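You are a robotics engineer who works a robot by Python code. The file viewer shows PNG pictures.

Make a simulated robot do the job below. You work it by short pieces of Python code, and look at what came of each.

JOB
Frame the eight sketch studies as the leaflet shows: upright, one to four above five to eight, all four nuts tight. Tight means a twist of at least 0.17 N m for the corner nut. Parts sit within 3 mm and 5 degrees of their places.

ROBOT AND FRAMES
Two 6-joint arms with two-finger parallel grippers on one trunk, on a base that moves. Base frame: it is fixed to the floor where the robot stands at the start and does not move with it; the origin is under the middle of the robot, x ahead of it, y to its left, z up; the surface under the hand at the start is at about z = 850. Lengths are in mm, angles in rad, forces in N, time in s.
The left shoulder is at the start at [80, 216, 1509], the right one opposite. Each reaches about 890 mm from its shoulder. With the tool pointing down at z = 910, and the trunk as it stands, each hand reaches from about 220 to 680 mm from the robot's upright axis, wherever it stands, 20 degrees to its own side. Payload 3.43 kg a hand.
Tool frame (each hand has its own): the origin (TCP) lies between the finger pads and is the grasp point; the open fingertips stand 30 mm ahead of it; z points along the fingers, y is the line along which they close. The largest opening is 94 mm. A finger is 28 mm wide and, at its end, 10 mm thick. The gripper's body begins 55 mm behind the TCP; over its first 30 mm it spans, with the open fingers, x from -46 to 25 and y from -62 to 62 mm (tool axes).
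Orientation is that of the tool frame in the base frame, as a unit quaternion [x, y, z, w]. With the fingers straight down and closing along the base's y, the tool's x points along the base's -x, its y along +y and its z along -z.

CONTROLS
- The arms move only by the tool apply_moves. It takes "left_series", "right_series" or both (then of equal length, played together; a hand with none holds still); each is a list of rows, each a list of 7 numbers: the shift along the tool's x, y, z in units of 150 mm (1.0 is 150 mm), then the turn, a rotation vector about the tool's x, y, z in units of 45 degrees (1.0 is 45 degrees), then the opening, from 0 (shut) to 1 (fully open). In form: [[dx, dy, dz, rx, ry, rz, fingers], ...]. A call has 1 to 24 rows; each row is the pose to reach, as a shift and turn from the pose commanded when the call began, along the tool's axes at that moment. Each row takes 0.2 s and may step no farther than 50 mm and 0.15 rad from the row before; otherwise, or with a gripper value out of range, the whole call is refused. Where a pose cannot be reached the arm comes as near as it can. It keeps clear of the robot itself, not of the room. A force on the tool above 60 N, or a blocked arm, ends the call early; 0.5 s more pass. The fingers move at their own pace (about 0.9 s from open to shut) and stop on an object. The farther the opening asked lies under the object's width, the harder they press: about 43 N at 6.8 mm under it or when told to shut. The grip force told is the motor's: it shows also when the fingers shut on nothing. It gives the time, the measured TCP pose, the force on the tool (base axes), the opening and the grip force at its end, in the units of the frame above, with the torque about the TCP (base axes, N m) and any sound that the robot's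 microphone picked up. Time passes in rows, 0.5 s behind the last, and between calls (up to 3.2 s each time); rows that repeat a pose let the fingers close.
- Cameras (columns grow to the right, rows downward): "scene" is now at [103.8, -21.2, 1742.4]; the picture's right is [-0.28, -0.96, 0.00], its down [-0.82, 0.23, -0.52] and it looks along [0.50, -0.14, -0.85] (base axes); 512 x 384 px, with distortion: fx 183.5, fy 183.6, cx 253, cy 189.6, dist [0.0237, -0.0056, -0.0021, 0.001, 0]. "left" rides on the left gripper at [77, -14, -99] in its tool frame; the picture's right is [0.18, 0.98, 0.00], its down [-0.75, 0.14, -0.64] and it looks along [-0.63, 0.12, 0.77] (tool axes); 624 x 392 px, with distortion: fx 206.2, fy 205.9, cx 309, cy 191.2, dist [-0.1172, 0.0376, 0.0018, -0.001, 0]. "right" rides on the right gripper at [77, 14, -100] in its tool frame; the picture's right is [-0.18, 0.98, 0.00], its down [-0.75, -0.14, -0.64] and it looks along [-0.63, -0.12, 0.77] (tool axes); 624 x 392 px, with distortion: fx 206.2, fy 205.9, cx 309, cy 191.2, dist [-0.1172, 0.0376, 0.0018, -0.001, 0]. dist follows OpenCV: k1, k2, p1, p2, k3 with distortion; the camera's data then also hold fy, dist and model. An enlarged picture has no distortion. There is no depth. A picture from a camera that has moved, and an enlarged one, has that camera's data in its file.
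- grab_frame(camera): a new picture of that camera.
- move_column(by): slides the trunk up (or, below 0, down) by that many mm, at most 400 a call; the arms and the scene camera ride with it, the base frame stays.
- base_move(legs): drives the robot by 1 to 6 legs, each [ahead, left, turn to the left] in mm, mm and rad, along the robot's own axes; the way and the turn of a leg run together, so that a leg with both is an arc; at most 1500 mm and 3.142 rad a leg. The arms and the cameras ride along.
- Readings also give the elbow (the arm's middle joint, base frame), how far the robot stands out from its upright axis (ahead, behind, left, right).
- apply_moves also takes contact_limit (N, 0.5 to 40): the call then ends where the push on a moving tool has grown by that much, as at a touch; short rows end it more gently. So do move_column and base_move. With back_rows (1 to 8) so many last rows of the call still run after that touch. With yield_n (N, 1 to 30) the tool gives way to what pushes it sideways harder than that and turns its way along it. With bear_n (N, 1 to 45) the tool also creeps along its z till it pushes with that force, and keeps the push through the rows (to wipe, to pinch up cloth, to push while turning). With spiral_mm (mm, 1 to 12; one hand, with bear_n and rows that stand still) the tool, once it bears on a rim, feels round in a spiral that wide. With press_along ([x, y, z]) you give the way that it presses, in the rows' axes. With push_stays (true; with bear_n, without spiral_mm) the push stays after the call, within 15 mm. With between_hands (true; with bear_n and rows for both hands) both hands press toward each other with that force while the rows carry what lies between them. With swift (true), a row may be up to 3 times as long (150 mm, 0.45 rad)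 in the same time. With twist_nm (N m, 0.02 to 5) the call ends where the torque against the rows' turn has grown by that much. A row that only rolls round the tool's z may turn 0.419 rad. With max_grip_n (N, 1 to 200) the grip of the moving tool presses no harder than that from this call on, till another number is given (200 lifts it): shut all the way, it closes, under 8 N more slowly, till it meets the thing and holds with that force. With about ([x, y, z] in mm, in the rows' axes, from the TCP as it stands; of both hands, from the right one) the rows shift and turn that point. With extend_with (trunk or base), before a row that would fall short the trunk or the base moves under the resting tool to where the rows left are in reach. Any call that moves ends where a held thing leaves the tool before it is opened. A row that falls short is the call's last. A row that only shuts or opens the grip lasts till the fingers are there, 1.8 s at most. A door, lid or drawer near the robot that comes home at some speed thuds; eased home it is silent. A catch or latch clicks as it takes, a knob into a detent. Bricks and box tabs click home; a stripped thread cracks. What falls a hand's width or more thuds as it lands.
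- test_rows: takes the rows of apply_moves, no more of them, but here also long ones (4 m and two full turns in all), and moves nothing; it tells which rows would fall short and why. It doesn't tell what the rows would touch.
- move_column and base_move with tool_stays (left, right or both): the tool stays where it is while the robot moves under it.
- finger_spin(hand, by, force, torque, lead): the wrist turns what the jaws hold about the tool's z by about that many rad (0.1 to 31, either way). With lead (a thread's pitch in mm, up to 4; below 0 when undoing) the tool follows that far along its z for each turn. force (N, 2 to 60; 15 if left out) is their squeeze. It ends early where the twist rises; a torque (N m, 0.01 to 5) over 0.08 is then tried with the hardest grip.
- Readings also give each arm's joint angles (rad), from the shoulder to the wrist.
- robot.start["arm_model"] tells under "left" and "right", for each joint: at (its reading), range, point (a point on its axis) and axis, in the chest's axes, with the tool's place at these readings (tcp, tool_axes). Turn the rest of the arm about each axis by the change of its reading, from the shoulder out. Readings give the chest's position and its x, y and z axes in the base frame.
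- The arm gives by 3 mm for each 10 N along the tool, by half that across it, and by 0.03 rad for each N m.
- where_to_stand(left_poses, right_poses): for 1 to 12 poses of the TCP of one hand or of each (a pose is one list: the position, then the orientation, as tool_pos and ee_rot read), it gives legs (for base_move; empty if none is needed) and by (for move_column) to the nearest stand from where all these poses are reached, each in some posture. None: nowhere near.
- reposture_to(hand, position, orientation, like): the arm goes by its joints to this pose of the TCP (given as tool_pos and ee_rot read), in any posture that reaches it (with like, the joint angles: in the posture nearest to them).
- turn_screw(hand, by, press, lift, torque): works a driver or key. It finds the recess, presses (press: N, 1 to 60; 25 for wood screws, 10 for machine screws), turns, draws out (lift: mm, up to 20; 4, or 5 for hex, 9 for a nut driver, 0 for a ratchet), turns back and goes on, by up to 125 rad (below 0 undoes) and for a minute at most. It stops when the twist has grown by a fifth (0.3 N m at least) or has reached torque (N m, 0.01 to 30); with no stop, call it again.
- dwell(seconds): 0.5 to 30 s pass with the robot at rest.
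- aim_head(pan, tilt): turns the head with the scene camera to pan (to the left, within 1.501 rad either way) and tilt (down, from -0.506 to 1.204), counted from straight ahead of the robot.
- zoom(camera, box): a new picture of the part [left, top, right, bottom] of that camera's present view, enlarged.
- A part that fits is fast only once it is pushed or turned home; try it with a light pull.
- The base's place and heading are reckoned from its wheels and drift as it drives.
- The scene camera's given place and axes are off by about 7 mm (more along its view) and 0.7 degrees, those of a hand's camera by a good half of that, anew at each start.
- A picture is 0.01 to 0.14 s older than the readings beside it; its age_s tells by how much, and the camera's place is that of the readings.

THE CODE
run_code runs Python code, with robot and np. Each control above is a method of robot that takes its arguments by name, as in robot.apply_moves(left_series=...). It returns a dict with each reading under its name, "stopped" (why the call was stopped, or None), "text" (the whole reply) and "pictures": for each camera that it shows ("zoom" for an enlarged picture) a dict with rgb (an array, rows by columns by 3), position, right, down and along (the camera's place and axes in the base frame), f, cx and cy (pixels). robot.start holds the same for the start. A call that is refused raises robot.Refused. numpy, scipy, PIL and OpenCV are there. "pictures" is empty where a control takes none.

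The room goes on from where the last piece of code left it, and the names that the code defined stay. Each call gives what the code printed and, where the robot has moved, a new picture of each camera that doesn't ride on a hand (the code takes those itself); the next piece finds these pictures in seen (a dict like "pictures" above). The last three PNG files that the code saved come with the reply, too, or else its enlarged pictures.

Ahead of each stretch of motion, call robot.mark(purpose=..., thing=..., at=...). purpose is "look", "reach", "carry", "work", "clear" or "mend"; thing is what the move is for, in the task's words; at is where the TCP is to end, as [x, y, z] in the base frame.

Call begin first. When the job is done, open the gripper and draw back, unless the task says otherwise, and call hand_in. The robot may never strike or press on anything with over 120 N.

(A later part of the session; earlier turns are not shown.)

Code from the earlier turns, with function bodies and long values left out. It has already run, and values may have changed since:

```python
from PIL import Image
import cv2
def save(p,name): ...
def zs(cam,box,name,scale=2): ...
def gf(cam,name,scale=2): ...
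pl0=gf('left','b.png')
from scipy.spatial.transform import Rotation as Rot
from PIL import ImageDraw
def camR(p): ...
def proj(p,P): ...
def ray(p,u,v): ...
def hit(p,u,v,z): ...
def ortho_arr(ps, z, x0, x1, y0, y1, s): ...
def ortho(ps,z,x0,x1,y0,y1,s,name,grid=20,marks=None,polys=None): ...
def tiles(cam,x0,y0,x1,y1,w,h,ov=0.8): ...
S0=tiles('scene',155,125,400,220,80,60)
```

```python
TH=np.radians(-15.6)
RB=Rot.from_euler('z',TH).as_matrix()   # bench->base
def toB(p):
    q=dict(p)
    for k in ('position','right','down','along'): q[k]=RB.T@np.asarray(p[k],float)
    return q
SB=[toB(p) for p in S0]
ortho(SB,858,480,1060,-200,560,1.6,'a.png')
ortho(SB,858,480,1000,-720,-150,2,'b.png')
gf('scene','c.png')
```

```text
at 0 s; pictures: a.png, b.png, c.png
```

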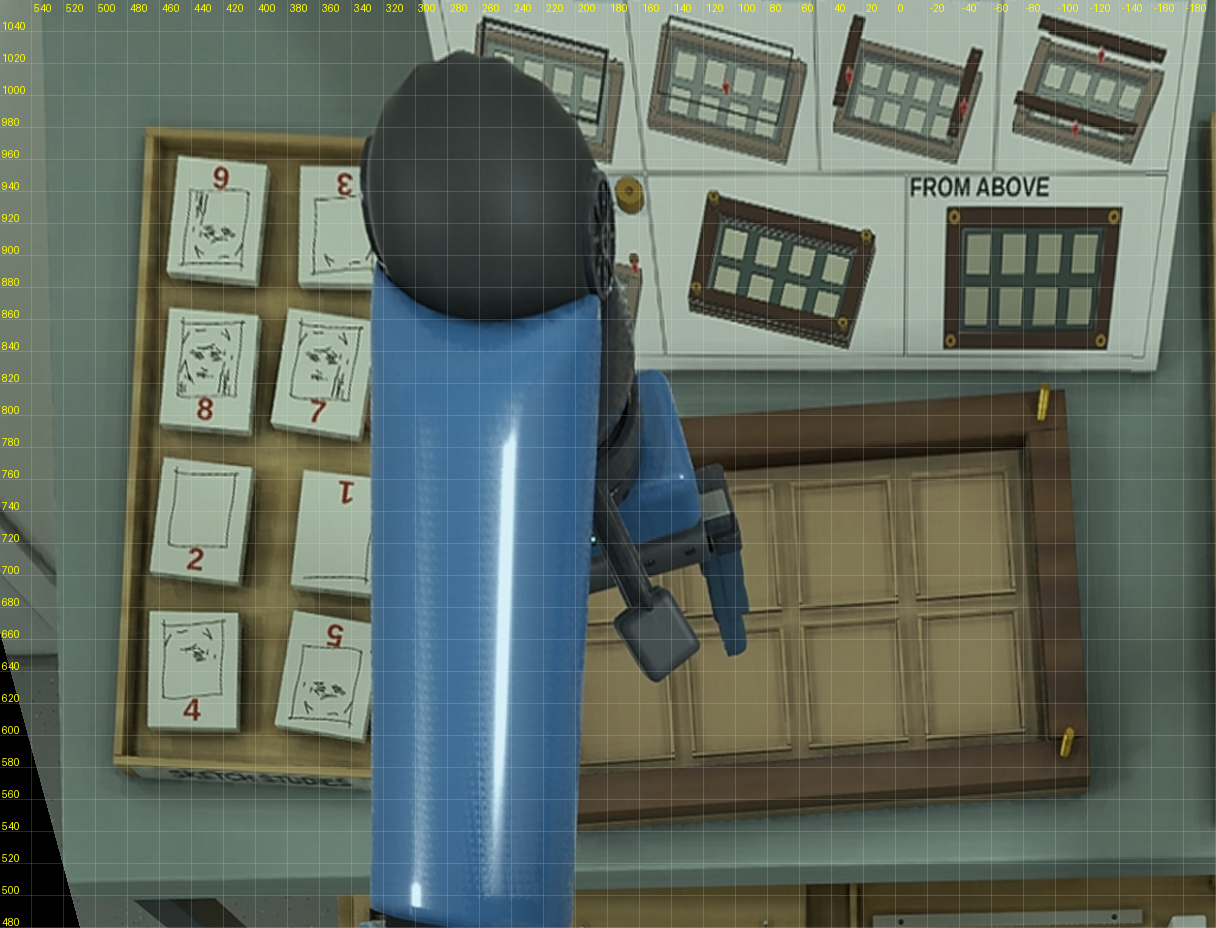

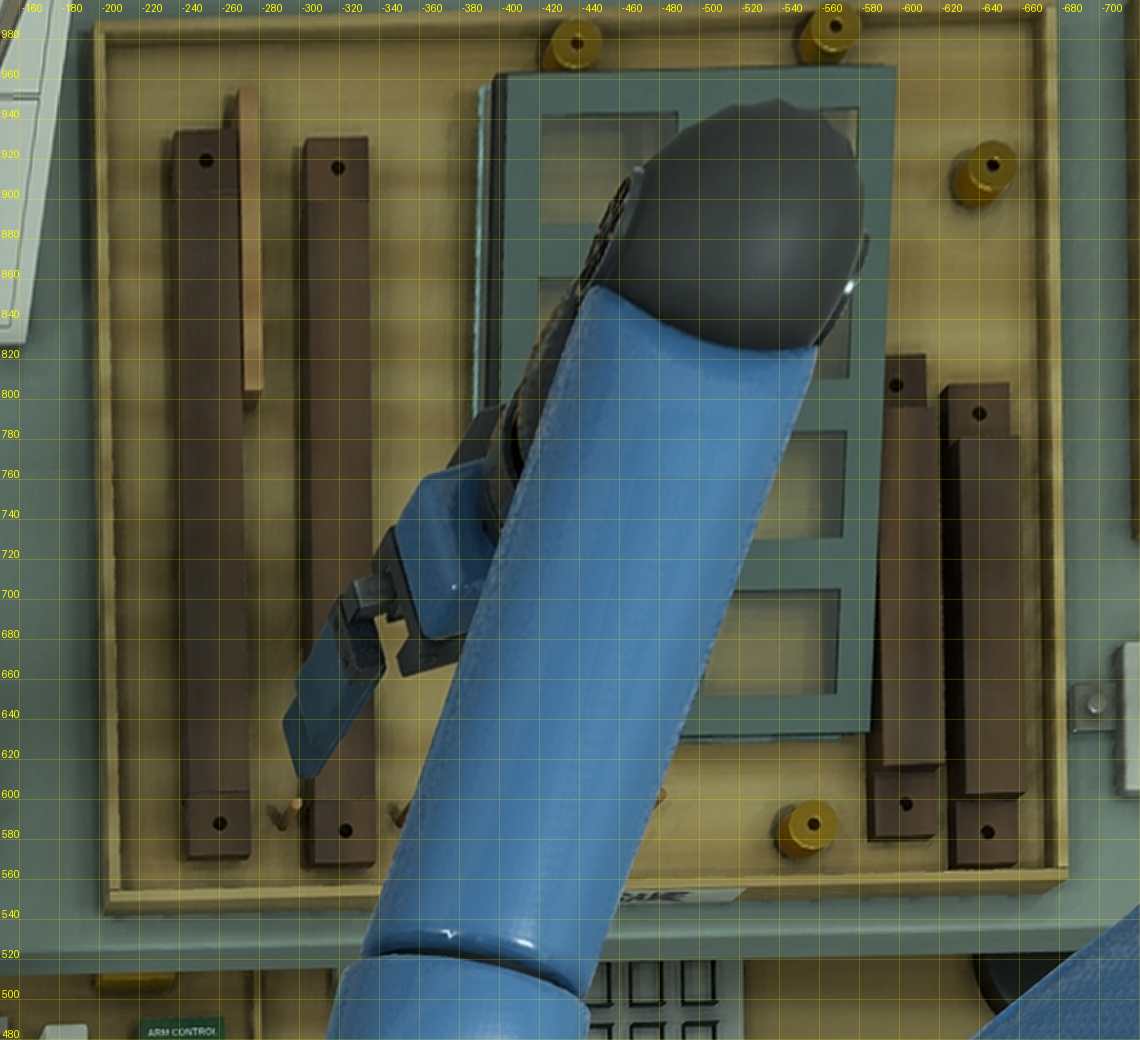

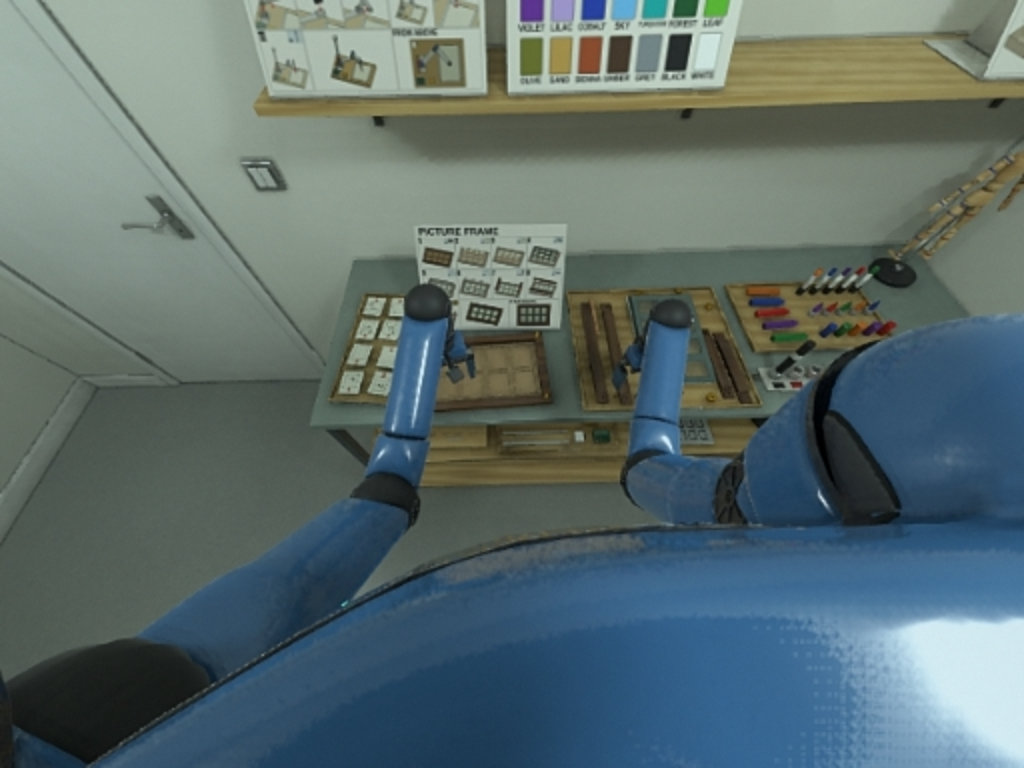

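```python
def tri(obs):
    A=np.zeros((3,3)); b=np.zeros(3)
    for o,d in obs:
        M=np.eye(3)-np.outer(d,d); A+=M; b+=M@o
    X=np.linalg.solve(A,b)
    res=[np.linalg.norm((np.eye(3)-np.outer(d,d))@(X-o)) for o,d in obs]
    return X,np.array(res)
def los(p,P):
    o=p['position']; d=np.array(P,float)-o; return (o,d/np.linalg.norm(d))
R0=tiles('right',0,30,624,330,156,98)
L0=tiles('left',60,20,500,280,156,98)
RBs=[toB(p) for p in R0]; LBs=[toB(p) for p in L0]
print(RBs[0]['position'],LBs[0]['position'],SB[0]['position'])
ortho(RBs,858,480,1000,-720,-150,2,'a.png')
ortho(LBs,858,480,1000,-300,500,1.5,'b.png')
```

```text
[ 481.22 -312.71 1099.  ] [ 441.3   108.78 1194.4 ] [ 105.68    7.49 1742.4 ]
at 0 s; pictures: a.png, b.png
```

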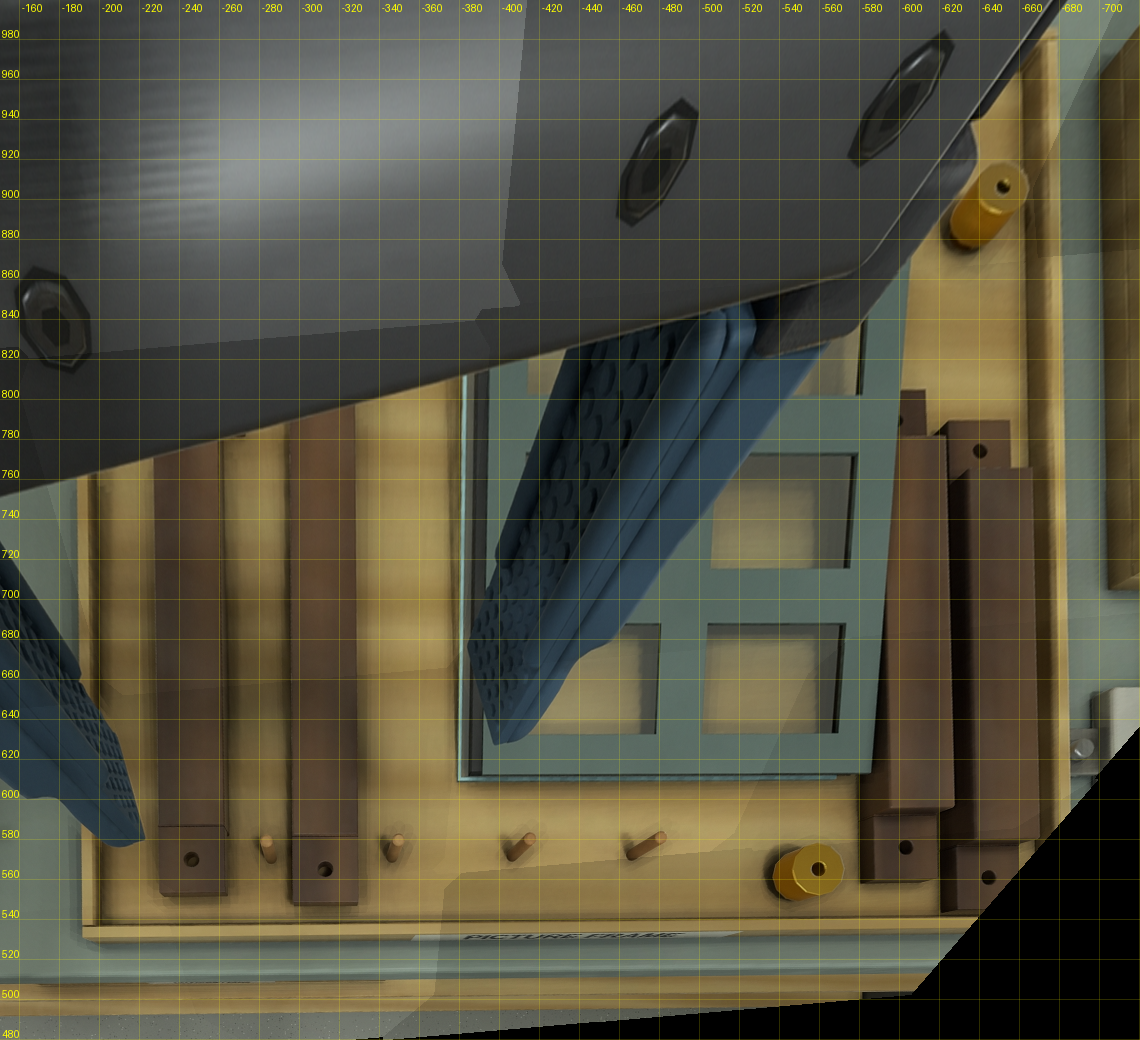

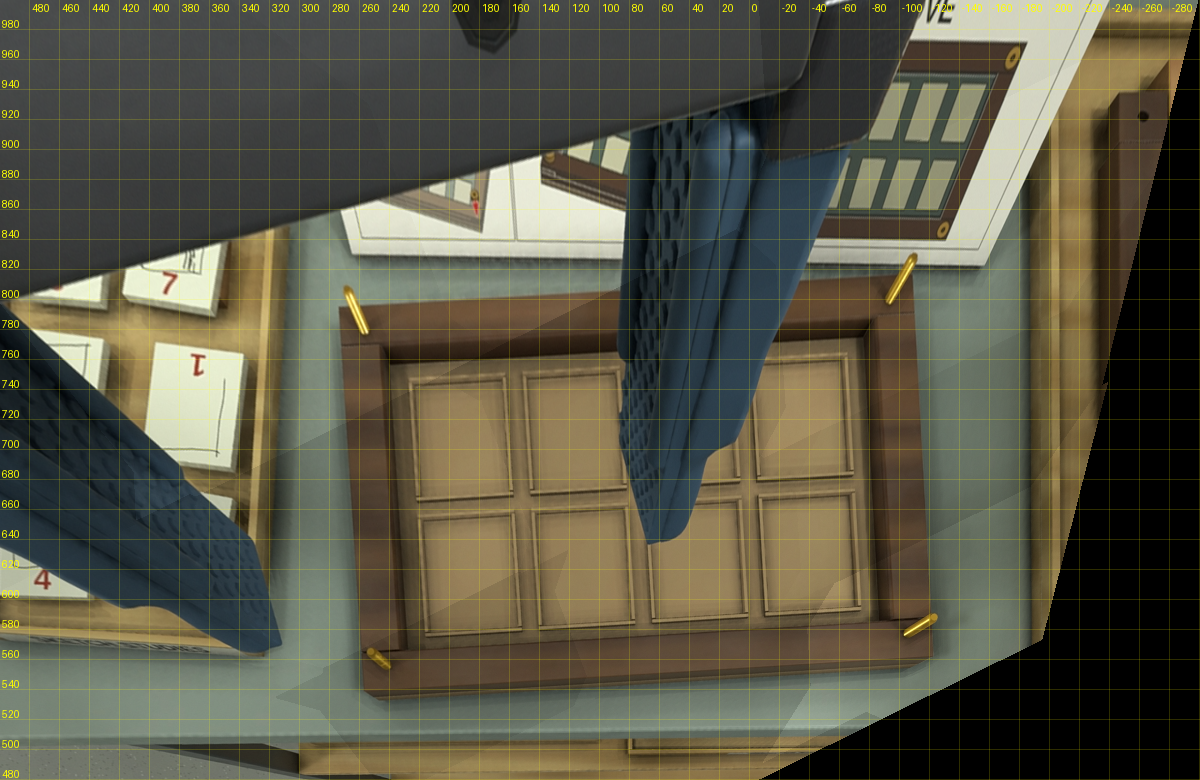

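```python
def Rdown(yaw):  # fingers down; yaw about world z, 0 = camera towards -x
    return Rot.from_euler('z',yaw).as_matrix()@np.diag([-1.,1,-1])
def poseB(u,v,z,yaw=0):
    return list(map(float,RB@np.array([u,v,z])))+list(map(float,Rot.from_matrix(Rdown(yaw+TH)).as_quat()))
sc=toB(robot.grab_frame(camera='scene')['pictures']['scene'])
for nm,(a,b) in dict(tl=(207.5,113),tr=(283,112)).items():
    print(nm,[hit(sc,a,b,z).round(0) for z in (950,1000,1050,1100)])
print('shelf',[hit(sc,260,242.5,z).round(0) for z in (100,200,300,400,500)])
lb=toB(pl0)
print('shelf L',[hit(lb,300,76,z).round(0) for z in (100,200,300,400,500)],[hit(lb,300,53,z).round(0) for z in (100,200,300,400,500)])
print('wall shelf',[hit(sc,200,55,z).round(0) for z in (1300,1400,1500)])
r=robot.where_to_stand(left_poses=[poseB(915,432,888,np.pi),poseB(915,350,888,np.pi),poseB(640,440,888),poseB(720,-35,888),poseB(630,-35,888),poseB(620,190,888)])
print(r)
r=robot.where_to_stand(right_poses=[poseB(960,-560,888,0),poseB(960,-435,888,0),poseB(790,-90,920)])
print(r)
```

```text
tl [array([1196.,  307.,  950.]), array([1127.,  288., 1000.]), array([1058.,  269., 1050.]), array([ 989.,  250., 1100.])]
tr [array([1203., -202.,  950.]), array([1134., -189., 1000.]), array([1065., -176., 1050.]), array([ 995., -163., 1100.])]
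shelf [array([557., -58., 100.]), array([529., -54., 200.]), array([502., -50., 300.]), array([474., -46., 400.]), array([447., -42., 500.])]
shelf L [array([628., 153., 100.]), array([611., 149., 200.]), array([594., 145., 300.]), array([577., 141., 400.]), array([560., 137., 500.])] [array([537., 111., 100.]), array([529., 111., 200.]), array([520., 111., 300.]), array([511., 110., 400.]), array([502., 110., 500.])]
wall shelf [array([1162.,  265., 1300.]), array([ 923.,  207., 1400.]), array([ 685.,  149., 1500.])]
{'stopped': None, 'text': 'legs: None\nby: None', 'legs': None, 'by': None, 'pictures': {}}
{'stopped': None, 'text': 'legs: [[75.0, -375.0, 0.0], [0.0, 0.0, 0.524]]\nby: -200.0', 'legs': [[75.0, -375.0, 0.0], [0.0, 0.0, 0.524]], 'by': -200.0, 'pictures': {}}
at 0 s; pictures: scene
```

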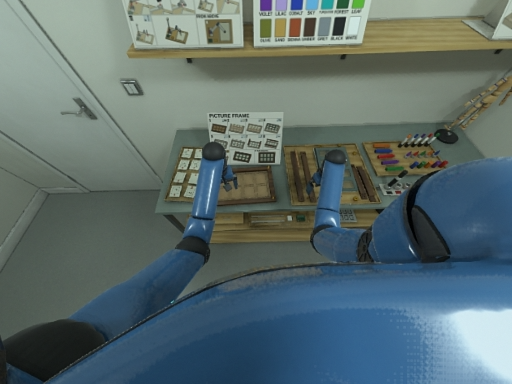

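```python
AM=robot.start['arm_model']
def fk_chest(side,q):
    m=AM[side]; R=np.eye(3); t=np.zeros(3); pts=[]
    for i in range(7):
        ax=np.array(m['axis'][i],float); pt=np.array(m['point'][i],float)
        pts.append(R@pt+t)
        if np.linalg.norm(ax)<.5: continue
        Ri=Rot.from_rotvec(ax/np.linalg.norm(ax)*(q[i]-m['at'][i])).as_matrix()
        t=t+R@(pt-Ri@pt); R=R@Ri
    return R@np.array(m['tcp'])+t, R@np.array(m['tool_axes']).T, pts
from scipy.optimize import least_squares
def ik(side,P,Rm,stand,q0=None):
    # stand=(x,y,heading,chest z) in the same frame as P
    Rc=Rot.from_euler('z',stand[2]).as_matrix(); Pc=Rc.T@(np.array(P,float)-[stand[0],stand[1],stand[3]]); Rt=Rc.T@Rm
    m=AM[side]; idx=[0,1,3,4,5,6]; lo=np.array([m['range'][i][0] for i in idx]); hi=np.array([m['range'][i][1] for i in idx])
    def f(x):
        q=np.zeros(7); q[idx]=x; p,R,_=fk_chest(side,q)
        return np.r_[p-Pc,200*Rot.from_matrix(R@Rt.T).as_rotvec()]
    best=None
    for j7 in ([0,2.5,-2.5] if q0 is None else [q0[6]]):
        x0=np.array(m['at'] if q0 is None else q0,float)[idx]; x0[5]=j7
        s=least_squares(f,np.clip(x0,lo+1e-3,hi-1e-3),bounds=(lo,hi))
        if best is None or s.cost<best.cost: best=s
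        if s.cost<1e-3: break
    q=np.zeros(7); q[idx]=best.x
    el=Rc@fk_chest(side,q)[2][3]+[stand[0],stand[1],stand[3]]
    return q,np.sqrt(2*best.cost),el
def standB(r):
    if r['legs'] is None: return None
    x=y=h=0
    for a,l,t in r['legs']:
        x+=a*np.cos(h)-l*np.sin(h); y+=a*np.sin(h)+l*np.cos(h); h+=t
    b=RB.T@[x,y,0]; return b[:2].round(0),round(np.degrees(h-TH)),r['by']
for u in (850,915,960,1000,1040,1080,1150):
    print(u,standB(robot.where_to_stand(left_poses=[poseB(u,300,888)])),standB(robot.where_to_stand(left_poses=[poseB(u,300,888)],right_poses=[poseB(u,-130,888)])))
```

```text
850 (array([197., 133.]), -14, -200.0) None
915 (array([197., 133.]), -44, -200.0) None
960 (array([197., 133.]), -44, -200.0) None
1000 (array([197., 133.]), -44, -300.0) None
1040 None None
1080 None None
1150 None None
at 0 s; pictures: scene
```

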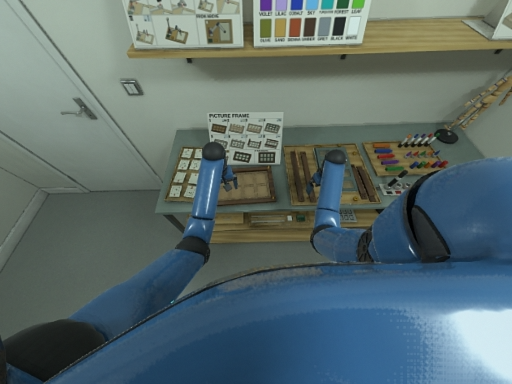

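```python
cards0={6:(915,436,-4,1),3:(912,356,0,1),8:(820,441,-3,0),7:(819,368,-8,0),2:(727,445,-6,0),1:(718,360,-6,1),4:(635,451,-1,0),5:(630,365,-9,1)}
def rec0(k):
    i=(k-1)%4; j=(k-1)//4; a=np.radians(3.5); d=np.array([42-84*j,(1.5-i)*73])
    return np.array([672,75])+np.array([[np.cos(a),-np.sin(a)],[np.sin(a),np.cos(a)]])@d
for st in [(185,110,np.radians(-32),1389),(185,120,np.radians(-28),1369)]:
    print(st)
    for k in range(1,9):
        u,v,y,f=cards0[k]; o=[]
        for z in (888,970):
            q,e,el=ik('left',[u,v,z],Rdown(np.radians(y)+np.pi*f),st); o.append((round(e),q[[0,3,5,6]].round(2)))
        for z in (895,970):
            q,e,el=ik('left',[*rec0(k),z],Rdown(np.radians(3.5)),st); o.append((round(e),q[[0,3,5,6]].round(2)))
        print(k,*o)
```

```text
(185, 110, np.float64(-0.5585053606381855), 1389)
1 (0, array([ 0.86,  1.84, -1.89,  2.74])) (25, array([ 0.86,  2.05, -2.01,  2.74])) (0, array([ 0.37,  1.92, -1.92,  0.25])) (26, array([ 0.37,  2.12, -2.01,  0.25]))
2 (0, array([ 1.05,  1.7 , -1.86, -0.6 ])) (19, array([ 1.05,  1.9 , -2.01, -0.6 ])) (0, array([ 0.18,  1.85, -1.91,  0.44])) (24, array([ 0.18,  2.04, -2.01,  0.44]))
3 (0, array([ 0.75,  1.03, -1.63,  2.95])) (0, array([ 0.75,  1.25, -1.87,  2.95])) (0, array([ 0.02,  1.73, -1.88,  0.6 ])) (20, array([ 0.02,  1.91, -2.01,  0.6 ]))
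4 (0, array([ 1.2 ,  1.94, -1.9 , -0.66])) (27, array([ 1.2 ,  2.16, -2.01, -0.66])) (0, array([-0.12,  1.56, -1.84,  0.74])) (10, array([-0.12,  1.73, -2.01,  0.74]))
5 (0, array([ 0.97,  2.07, -1.9 ,  2.57])) (26, array([ 0.97,  2.3 , -2.01,  2.57])) (0, array([ 0.3 ,  2.14, -1.91,  0.32])) (25, array([ 0.3 ,  2.35, -2.01,  0.32]))
6 (0, array([ 0.88,  0.85, -1.55,  2.75])) (0, array([ 0.88,  1.11, -1.81,  2.75])) (0, array([ 0.06,  2.06, -1.92,  0.56])) (27, array([ 0.06,  2.27, -2.01,  0.56]))
7 (0, array([ 0.81,  1.48, -1.8 , -0.39])) (6, array([ 0.81,  1.67, -2.01, -0.39])) (0, array([-0.12,  1.94, -1.92,  0.74])) (26, array([-0.12,  2.14, -2.01,  0.74]))
8 (0, array([ 0.96,  1.37, -1.76, -0.45])) (0, array([ 0.96,  1.56, -2.  , -0.45])) (0, array([-0.26,  1.77, -1.89,  0.88])) (22, array([-0.26,  1.96, -2.01,  0.88]))
(185, 120, np.float64(-0.4886921905584123), 1369)
1 (0, array([ 0.72,  1.88, -1.95,  2.8 ])) (35, array([ 0.72,  2.09, -2.01,  2.8 ])) (0, array([ 0.25,  1.93, -1.98,  0.3 ])) (36, array([ 0.25,  2.13, -2.01,  0.3 ]))
2 (0, array([ 0.92,  1.75, -1.92, -0.54])) (31, array([ 0.92,  1.96, -2.01, -0.54])) (0, array([ 0.07,  1.84, -1.96,  0.48])) (33, array([ 0.07,  2.03, -2.01,  0.48]))
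3 (0, array([ 0.64,  1.05, -1.68,  2.99])) (0, array([ 0.64,  1.26, -1.91,  2.99])) (0, array([-0.08,  1.7 , -1.93,  0.63])) (27, array([-0.08,  1.88, -2.01,  0.63]))
4 (0, array([ 1.06,  2.  , -1.96, -0.59])) (37, array([ 1.06,  2.23, -2.01, -0.59])) (0, array([-0.21,  1.52, -1.87,  0.76])) (16, array([-0.21,  1.68, -2.01,  0.76]))
5 (0, array([ 0.81,  2.12, -1.96,  2.66])) (37, array([ 0.81,  2.35, -2.01,  2.66])) (0, array([ 0.16,  2.15, -1.99,  0.39])) (37, array([ 0.16,  2.36, -2.01,  0.39]))
6 (0, array([ 0.77,  0.91, -1.61,  2.79])) (0, array([ 0.77,  1.14, -1.86,  2.79])) (0, array([-0.06,  2.06, -1.99,  0.61])) (38, array([-0.06,  2.27, -2.01,  0.61]))
7 (0, array([ 0.69,  1.51, -1.85, -0.34])) (16, array([ 0.69,  1.69, -2.01, -0.34])) (0, array([-0.22,  1.92, -1.97,  0.77])) (36, array([-0.22,  2.12, -2.01,  0.77]))
8 (0, array([ 0.84,  1.42, -1.82, -0.4 ])) (10, array([ 0.84,  1.6 , -2.01, -0.4 ])) (0, array([-0.35,  1.74, -1.94,  0.9 ])) (29, array([-0.35,  1.92, -2.01,  0.9 ]))
at 0 s; pictures: none, as the robot has not moved
```

```python
LAST=robot.start
def upd(r):
    global LAST
    LAST=r; return r
def brief(r,side='left'):
    P=RB.T@np.array(r[side+'_tool_pos']); R=RB.T@Rot.from_quat(r[side+'_ee_rot']).as_matrix()
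    yaw=np.degrees(np.arctan2(-R[1,0],-R[0,0]))
    print(side,'t=%.1f'%r['time'],'P',P.round(1),'yaw %.1f'%yaw,'z',R[:,2].round(3),'F',(RB.T@np.array(r[side+'_wrist_force'])).round(1),'gap',r[side+'_finger_gap'],'grip',r[side+'_grip_force'],'stop',r['stopped'])
def leg_to(u,v,hdeg):
    x,y,h=LAST['robot x, y, heading']; T=RB@np.array([u,v,0.]); t=np.radians(hdeg)+TH-h
    d=np.array([[np.cos(h),np.sin(h)],[-np.sin(h),np.cos(h)]])@(T[:2]-[x,y])
    if abs(t)>1e-4:
        V=np.array([[np.sin(t),-(1-np.cos(t))],[1-np.cos(t),np.sin(t)]])/t; d=np.linalg.solve(V,d)
    return [float(d[0]),float(d[1]),float(t)]
def standnow():
    x,y,h=LAST['robot x, y, heading']; b=RB.T@[x,y,0]; return (b[0],b[1],h-TH,LAST['chest position'][2])
def mark(purpose,thing,P): robot.mark(purpose=purpose,thing=thing,at=[float(a) for a in RB@np.array(P,float)])
mark('reach','sketch study 1',[718,360,890])
lg=leg_to(185,110,-32); print(lg)
r=upd(robot.base_move(legs=[lg])); print(r['text'])
if r['stopped'] is None:
    r=upd(robot.move_column(by=-80)); 
    r=upd(robot.aim_head(pan=0.55,tilt=1.1)); print(r['text'])
print(standnow()); brief(r); brief(r,'right')
```

```text
[172.72047208463994, 138.16502345137962, -0.8337767239493009]
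time: 2.7
left_tool_pos: [568.6, -339.1, 1094.9]
left_ee_rot: [0.401, 0.916, 0.0, 0.0]
left_wrist_force: [-0.2, -0.4, -0.6]
left_ft_torque: [0.0, -0.02, 0.04]
left_finger_gap: 94.1
left_grip_force: 0.0
left_joint angles: [-0.445, 0.468, 0.0, 1.532, 0.0, -2.0, 0.445]
left_elbow: [477.9, -47.7, 1201.1]
right_tool_pos: [190.7, -584.2, 999.8]
right_ee_rot: [0.402, 0.915, 0.0, 0.0]
right_wrist_force: [-0.2, -0.1, -0.8]
right_ft_torque: [0.01, 0.02, 0.0]
right_finger_gap: 94.0
right_grip_force: 0.1
right_joint angles: [0.548, 0.244, 0.0, 1.564, 0.0, -1.81, -0.548]
right_elbow: [132.1, -273.8, 1166.0]
trunk travel left (down, up): [-840.0, 0.0]
robot x, y, heading: [209.7, 54.3, -0.83]
stands out: [583.0, 408.0, 367.0, 507.0]
chest position: [209.3, 52.7, 1508.7]
chest axes: [[0.677, -0.7359, 0.0006], [0.7359, 0.6771, 0.0002], [-0.0006, 0.0003, 1.0]]
head pan, tilt: [-0.279, 1.021]
time: 5.8
left_tool_pos: [570.0, -338.6, 1014.9]
left_ee_rot: [0.401, 0.916, 0.0, 0.0]
left_wrist_force: [-0.1, -0.2, 0.7]
left_ft_torque: [-0.04, 0.02, 0.03]
left_finger_gap: 94.1
left_grip_force: 0.0
left_joint angles: [-0.445, 0.466, 0.0, 1.531, 0.0, -1.998, 0.445]
left_elbow: [481.6, -48.2, 1121.5]
right_tool_pos: [191.3, -584.8, 919.7]
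right_ee_rot: [0.402, 0.915, 0.0, 0.0]
right_wrist_force: [0.2, -0.5, -0.2]
right_ft_torque: [0.01, 0.01, -0.04]
right_finger_gap: 94.0
right_grip_force: 0.0
right_joint angles: [0.546, 0.244, 0.0, 1.56, 0.0, -1.806, -0.546]
right_elbow: [128.3, -274.0, 1086.2]
trunk travel left (down, up): [-760.0, 80.0]
robot x, y, heading: [209.8, 54.3, -0.83]
stands out: [584.0, 408.0, 367.0, 507.0]
chest position: [209.8, 51.8, 1429.8]
chest axes: [[0.6774, -0.7356, -0.0002], [0.7356, 0.6774, 0.0001], [0.0001, -0.0002, 1.0]]
head pan, tilt: [0.55, 1.1]
(np.float64(187.46916025473976), np.float64(108.71910574219558), np.float64(-0.5577286366888845), 1429.8)
left t=5.8 P [ 640.1 -172.8 1014.9] yaw -31.7 z [ 0.  0. -1.] F [-0.  -0.2  0.7] gap 94.1 grip 0.0 stop None
right t=5.8 P [ 341.5 -511.8  919.7] yaw -31.8 z [ 0.  0. -1.] F [ 0.3 -0.4 -0.2] gap 94.0 grip 0.0 stop None
at 6 s; pictures: scene
```

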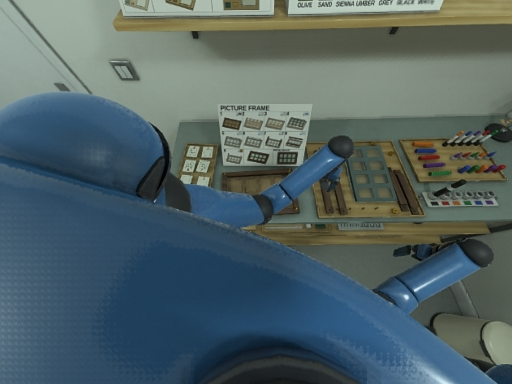

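```python
S1=[toB(p) for p in tiles('scene',175,135,435,225,80,60)]
zs('scene',[340,138,420,208],'a.png')
zs('scene',[215,100,315,170],'b.png')
ortho(S1,858,500,1020,-720,-150,2,'c.png')
```

```text
at 6 s; pictures: a.png, b.png, c.png
```

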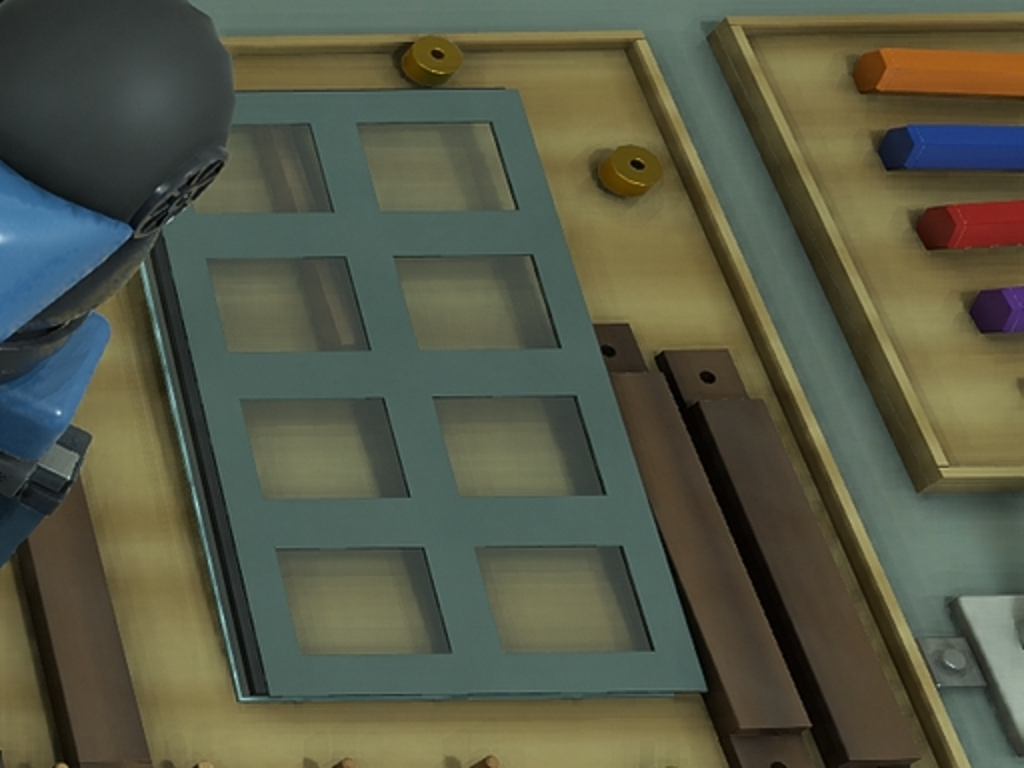

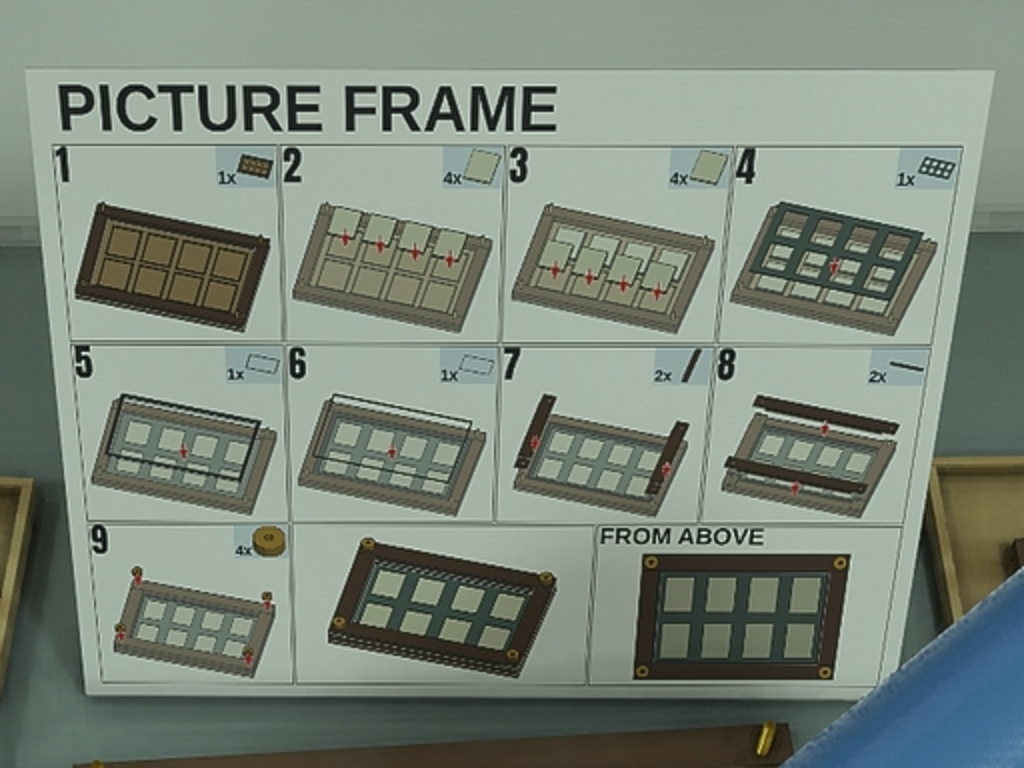

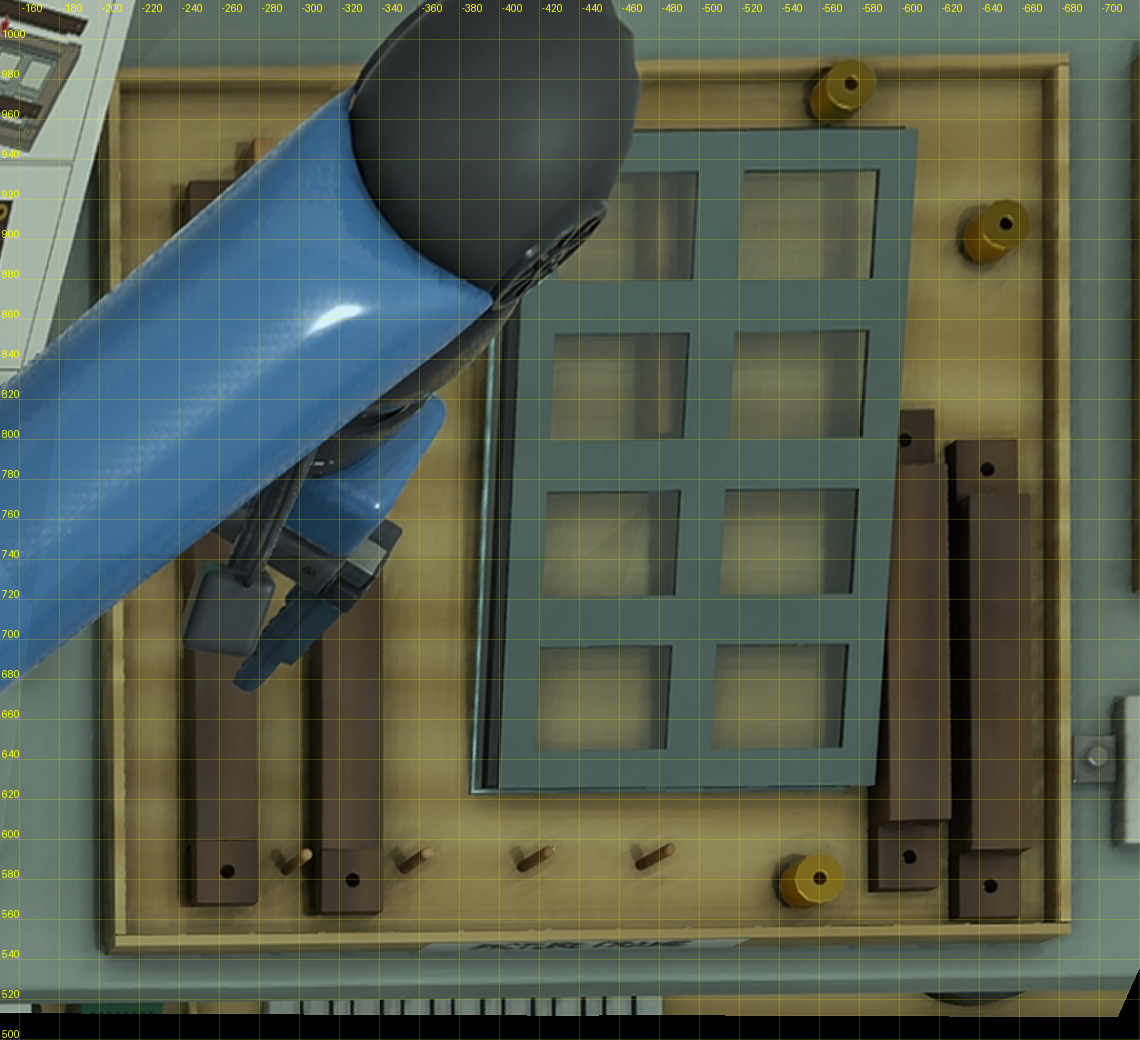

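```python
def cur(side):
    return RB.T@np.array(LAST[side+'_tool_pos'],float), RB.T@Rot.from_quat(LAST[side+'_ee_rot']).as_matrix()
YAW={'left':-31.7,'right':-31.8}; OPEN={'left':94.,'right':94.}
def curyaw(side):
    P,R=cur(side); y=np.degrees(np.arctan2(R[1,1],R[0,1]))-90
    return YAW[side]+(y-YAW[side]+180)%360-180
def Ry(yawdeg,tilt=(0,0,0)):
    return Rot.from_rotvec(np.radians(tilt)).as_matrix()@Rdown(np.radians(yawdeg))
def curtilt(side):
    P,R=cur(side); return np.degrees(Rot.from_matrix(R@Rdown(np.radians(curyaw(side))).T).as_rotvec())
def plan(side,wps,step=40,astep=7.8,blend=25,n=None,ease=True):
    # wps: (u,v,z,yaw,open_mm[,tilt]) ; None keeps the value. Corners are rounded.
    P,R=cur(side); K=[np.r_[P,curyaw(side),OPEN[side],curtilt(side)]]
    for w in wps:
        k=K[-1].copy()
        for i in range(5):
            if i<len(w) and w[i] is not None: k[i]=w[i]
        k[5:]=w[5] if len(w)>5 else 0
        K.append(k)
    K=np.array(K)
    def cost(a,b): return max(np.linalg.norm((b-a)[:3])/step,np.hypot(abs((b-a)[3]),np.linalg.norm((b-a)[5:]))/astep,1e-6)
    D=[K[0]]
    for i in range(1,len(K)-1):
        a,b,c=K[i-1],K[i],K[i+1]
        fa=min(.45,blend/max(np.linalg.norm((b-a)[:3]),1e-6)); fc=min(.45,blend/max(np.linalg.norm((c-b)[:3]),1e-6))
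        p0=b+(a-b)*fa; p2=b+(c-b)*fc
        for t in np.linspace(0,1,9): D.append((1-t)**2*p0+2*t*(1-t)*b+t*t*p2)
    D.append(K[-1]); D=np.array(D)
    s=np.r_[0,np.cumsum([cost(D[i],D[i+1]) for i in range(len(D)-1)])]
    N=n or int(np.ceil(s[-1]+(1.0 if ease else 0)-1e-6)) or 1
    w=np.ones(N)
    if ease and N>=3: w[0]=w[-1]=.5
    t=np.cumsum(w)/w.sum()*s[-1]
    return np.stack([np.interp(t,s,D[:,j]) for j in range(8)],1)
def torows(side,T,ref=None):
    P0,R0=ref or cur(side); rows=[]
    for k in T:
        rv=Rot.from_matrix(R0.T@Ry(k[3],k[5:8])).as_rotvec()
        rows.append([*map(float,R0.T@(k[:3]-P0)/150),*map(float,rv/(np.pi/4)),float(np.clip(k[4]/94,0,1))])
    return rows
def run(Ts,quiet=False,**kw):
    N=len(next(iter(Ts.values()))); nc=int(np.ceil(N/24)); b=np.linspace(0,N,nc+1).round().astype(int)
    for i in range(nc):
        a={s+'_series':torows(s,T[b[i]:b[i+1]]) for s,T in Ts.items()}
        r=upd(robot.apply_moves(**a,**kw))
        for s,T in Ts.items(): YAW[s]=T[b[i+1]-1][3]; OPEN[s]=T[b[i+1]-1][4]
        if r['stopped']: break
    for s in Ts:
        YAW[s]=curyaw(s)
        if not quiet or r['stopped']: brief(r,s)
    extra=[l for l in r['text'].split('\n') if not any(l.startswith(x) for x in ('time','left_','right_','trunk','robot x','stands','chest','head'))]
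    if extra: print('  >>',extra)
    return r
def go(side,wps,step=40,astep=7.8,blend=25,ease=True,**kw):
    return run({side:plan(side,wps,step,astep,blend,ease=ease)},**kw)
VIEWS={}
def shot(cam,name,box=(0,0,624,300),w=125,h=79):
    ps=[toB(p) for p in tiles(cam,*box,w,h,0.85)]
    VIEWS[name]=dict(cam=cam,ps=ps,tool=cur(cam) if cam!='scene' else None,stand=standnow(),gap=LAST.get(cam+'_finger_gap'))
    return ps
shot('left','L1')
mark('reach','sketch study 1',[718,360,890])
go('left',[(655,75,962,3.5,94)])
ps=shot('left','L2')
ortho(ps,864,520,840,-150,290,3,'a.png')
gf('left','b.png')
```

```text
left t=6.7 P [ 644.  -153.6 1011. ] yaw -29.3 z [ 0.  0. -1.] F [ 0.8 -0.8  0.5] gap 94.1 grip 0.1 stop None
  >> ['left hand out of reach, approached as far as the arm can: row 2 (row 2: joint 5 at its end (1 is at the shoulder); short by 35.0 mm and 0.087 rad)', "left joints allow a turn about the tool's z of: [3.316, -2.443]"]
at 7 s; pictures: scene, a.png, b.png
```

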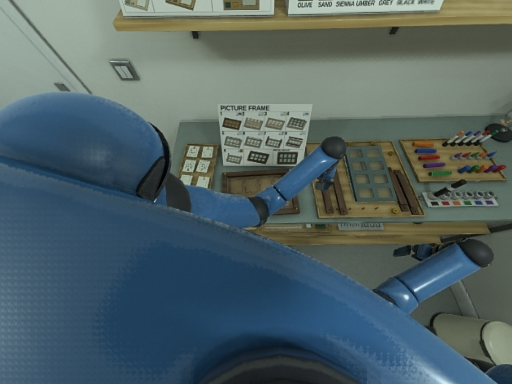

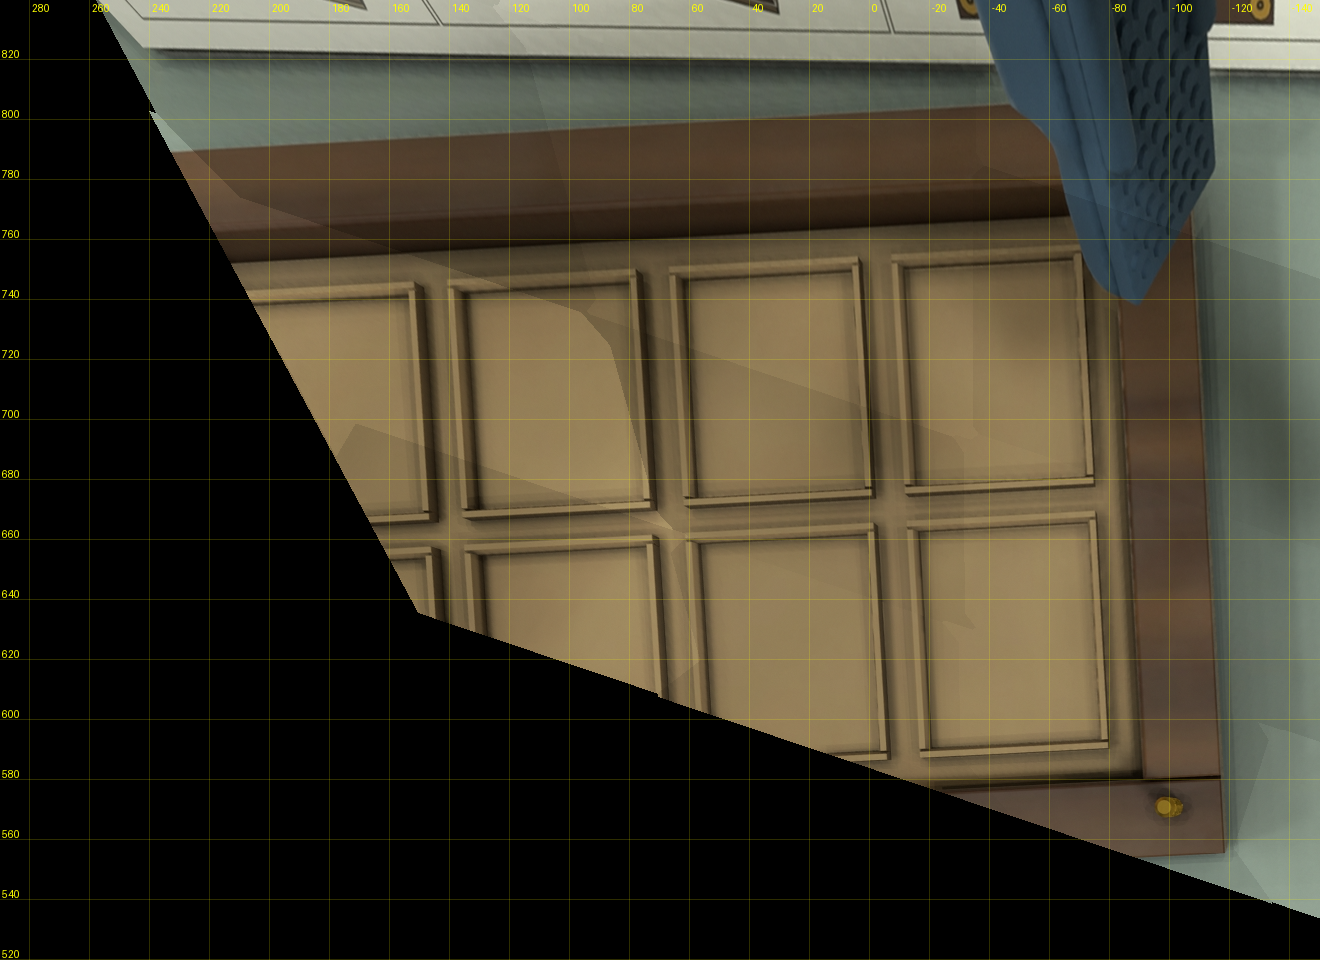

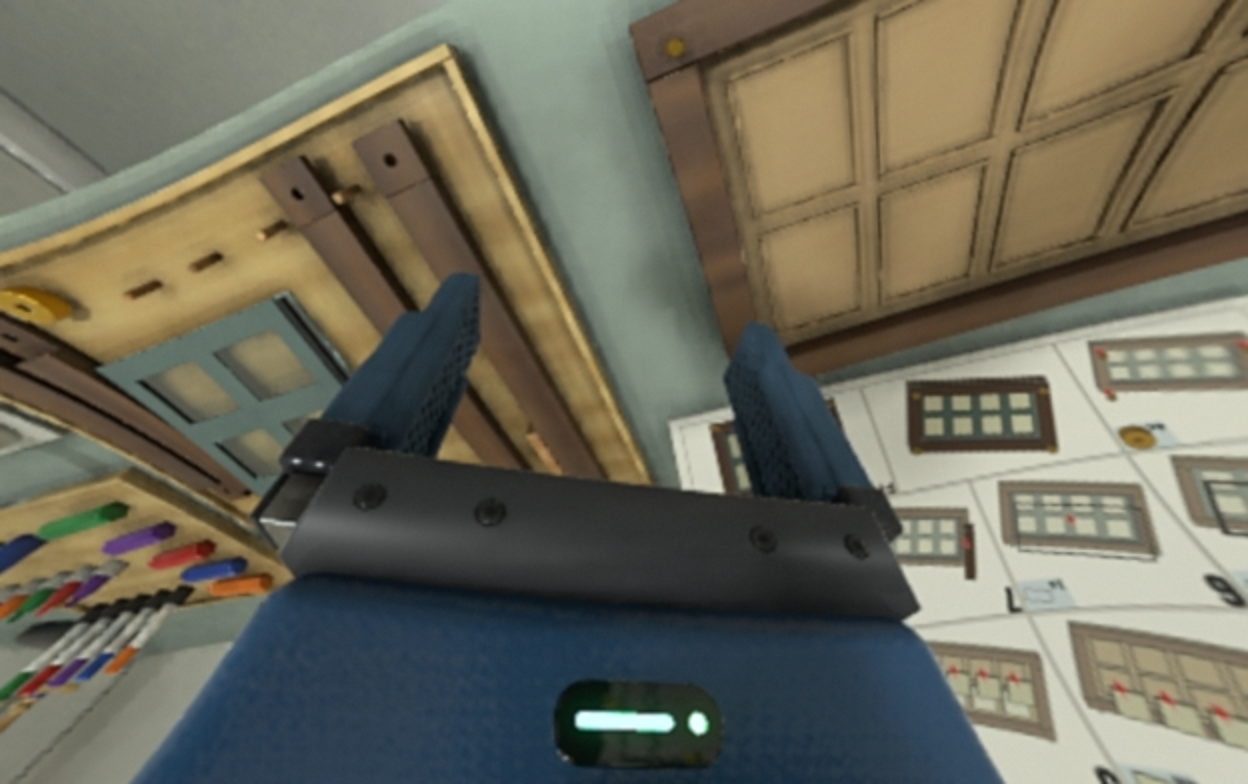

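```python
T=plan('left',[(648,-90,968,-18,94),(655,75,955,3.5,94)])
r=robot.test_rows(left_series=torows('left',T)); print(r)
T2=plan('left',[(655,75,1000,3.5,94)])
r=robot.test_rows(left_series=torows('left',T2)); print(r)
```

```text
{'stopped': None, 'text': 'every row is in reach', 'every row is in reach': '', 'pictures': {}}
{'stopped': None, 'text': 'left hand would fall short: row 1, 2, 3, 4, 5, 6, 7 (row 1: joint 5 at its end (1 is at the shoulder); short by 10.0 mm and 0.017 rad; the last pose is in reach with the trunk moved by 50.0 mm; with extend_with the robot looks for a place from which the rows are in reach)', 'left hand would fall short': 'row 1, 2, 3, 4, 5, 6, 7 (row 1: joint 5 at its end (1 is at the shoulder); short by 10.0 mm and 0.017 rad; the last pose is in reach with the trunk moved by 50.0 mm; with extend_with the robot looks for a place from which the rows are in reach)', 'pictures': {}}
at 7 s; pictures: scene
```

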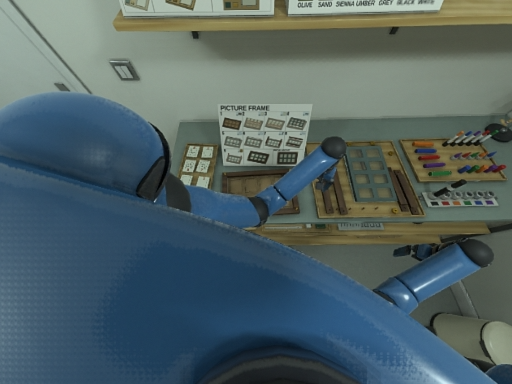

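```python
def check(Ts):
    N=len(next(iter(Ts.values()))); idx=np.unique(np.linspace(0,N-1,min(N,24)).round().astype(int))
    t=robot.test_rows(**{s+'_series':torows(s,T[idx]) for s,T in Ts.items()})['text']
    return t
def go(side,wps,step=40,astep=7.8,blend=25,ease=True,force=False,**kw):
    Ts={side:plan(side,wps,step,astep,blend,ease=ease)}
    t=check(Ts)
    if t!='every row is in reach' and not force: raise RuntimeError(t)
    return run(Ts,**kw)
go('left',[(648,-90,968,-18,94),(655,75,955,3.5,94)])
ps=shot('left','L3')
ortho(ps,864,520,840,-150,290,3,'a.png')
gf('left','b.png')
```

```text
left t=8.7 P [650.4  75.3 953.9] yaw 3.9 z [ 0.01 -0.01 -1.  ] F [ 0.2  0.1 -0.1] gap 94.1 grip 0.0 stop None
  >> ["left joints allow a turn about the tool's z of: [3.491, -2.269]"]
at 9 s; pictures: scene, a.png, b.png
```

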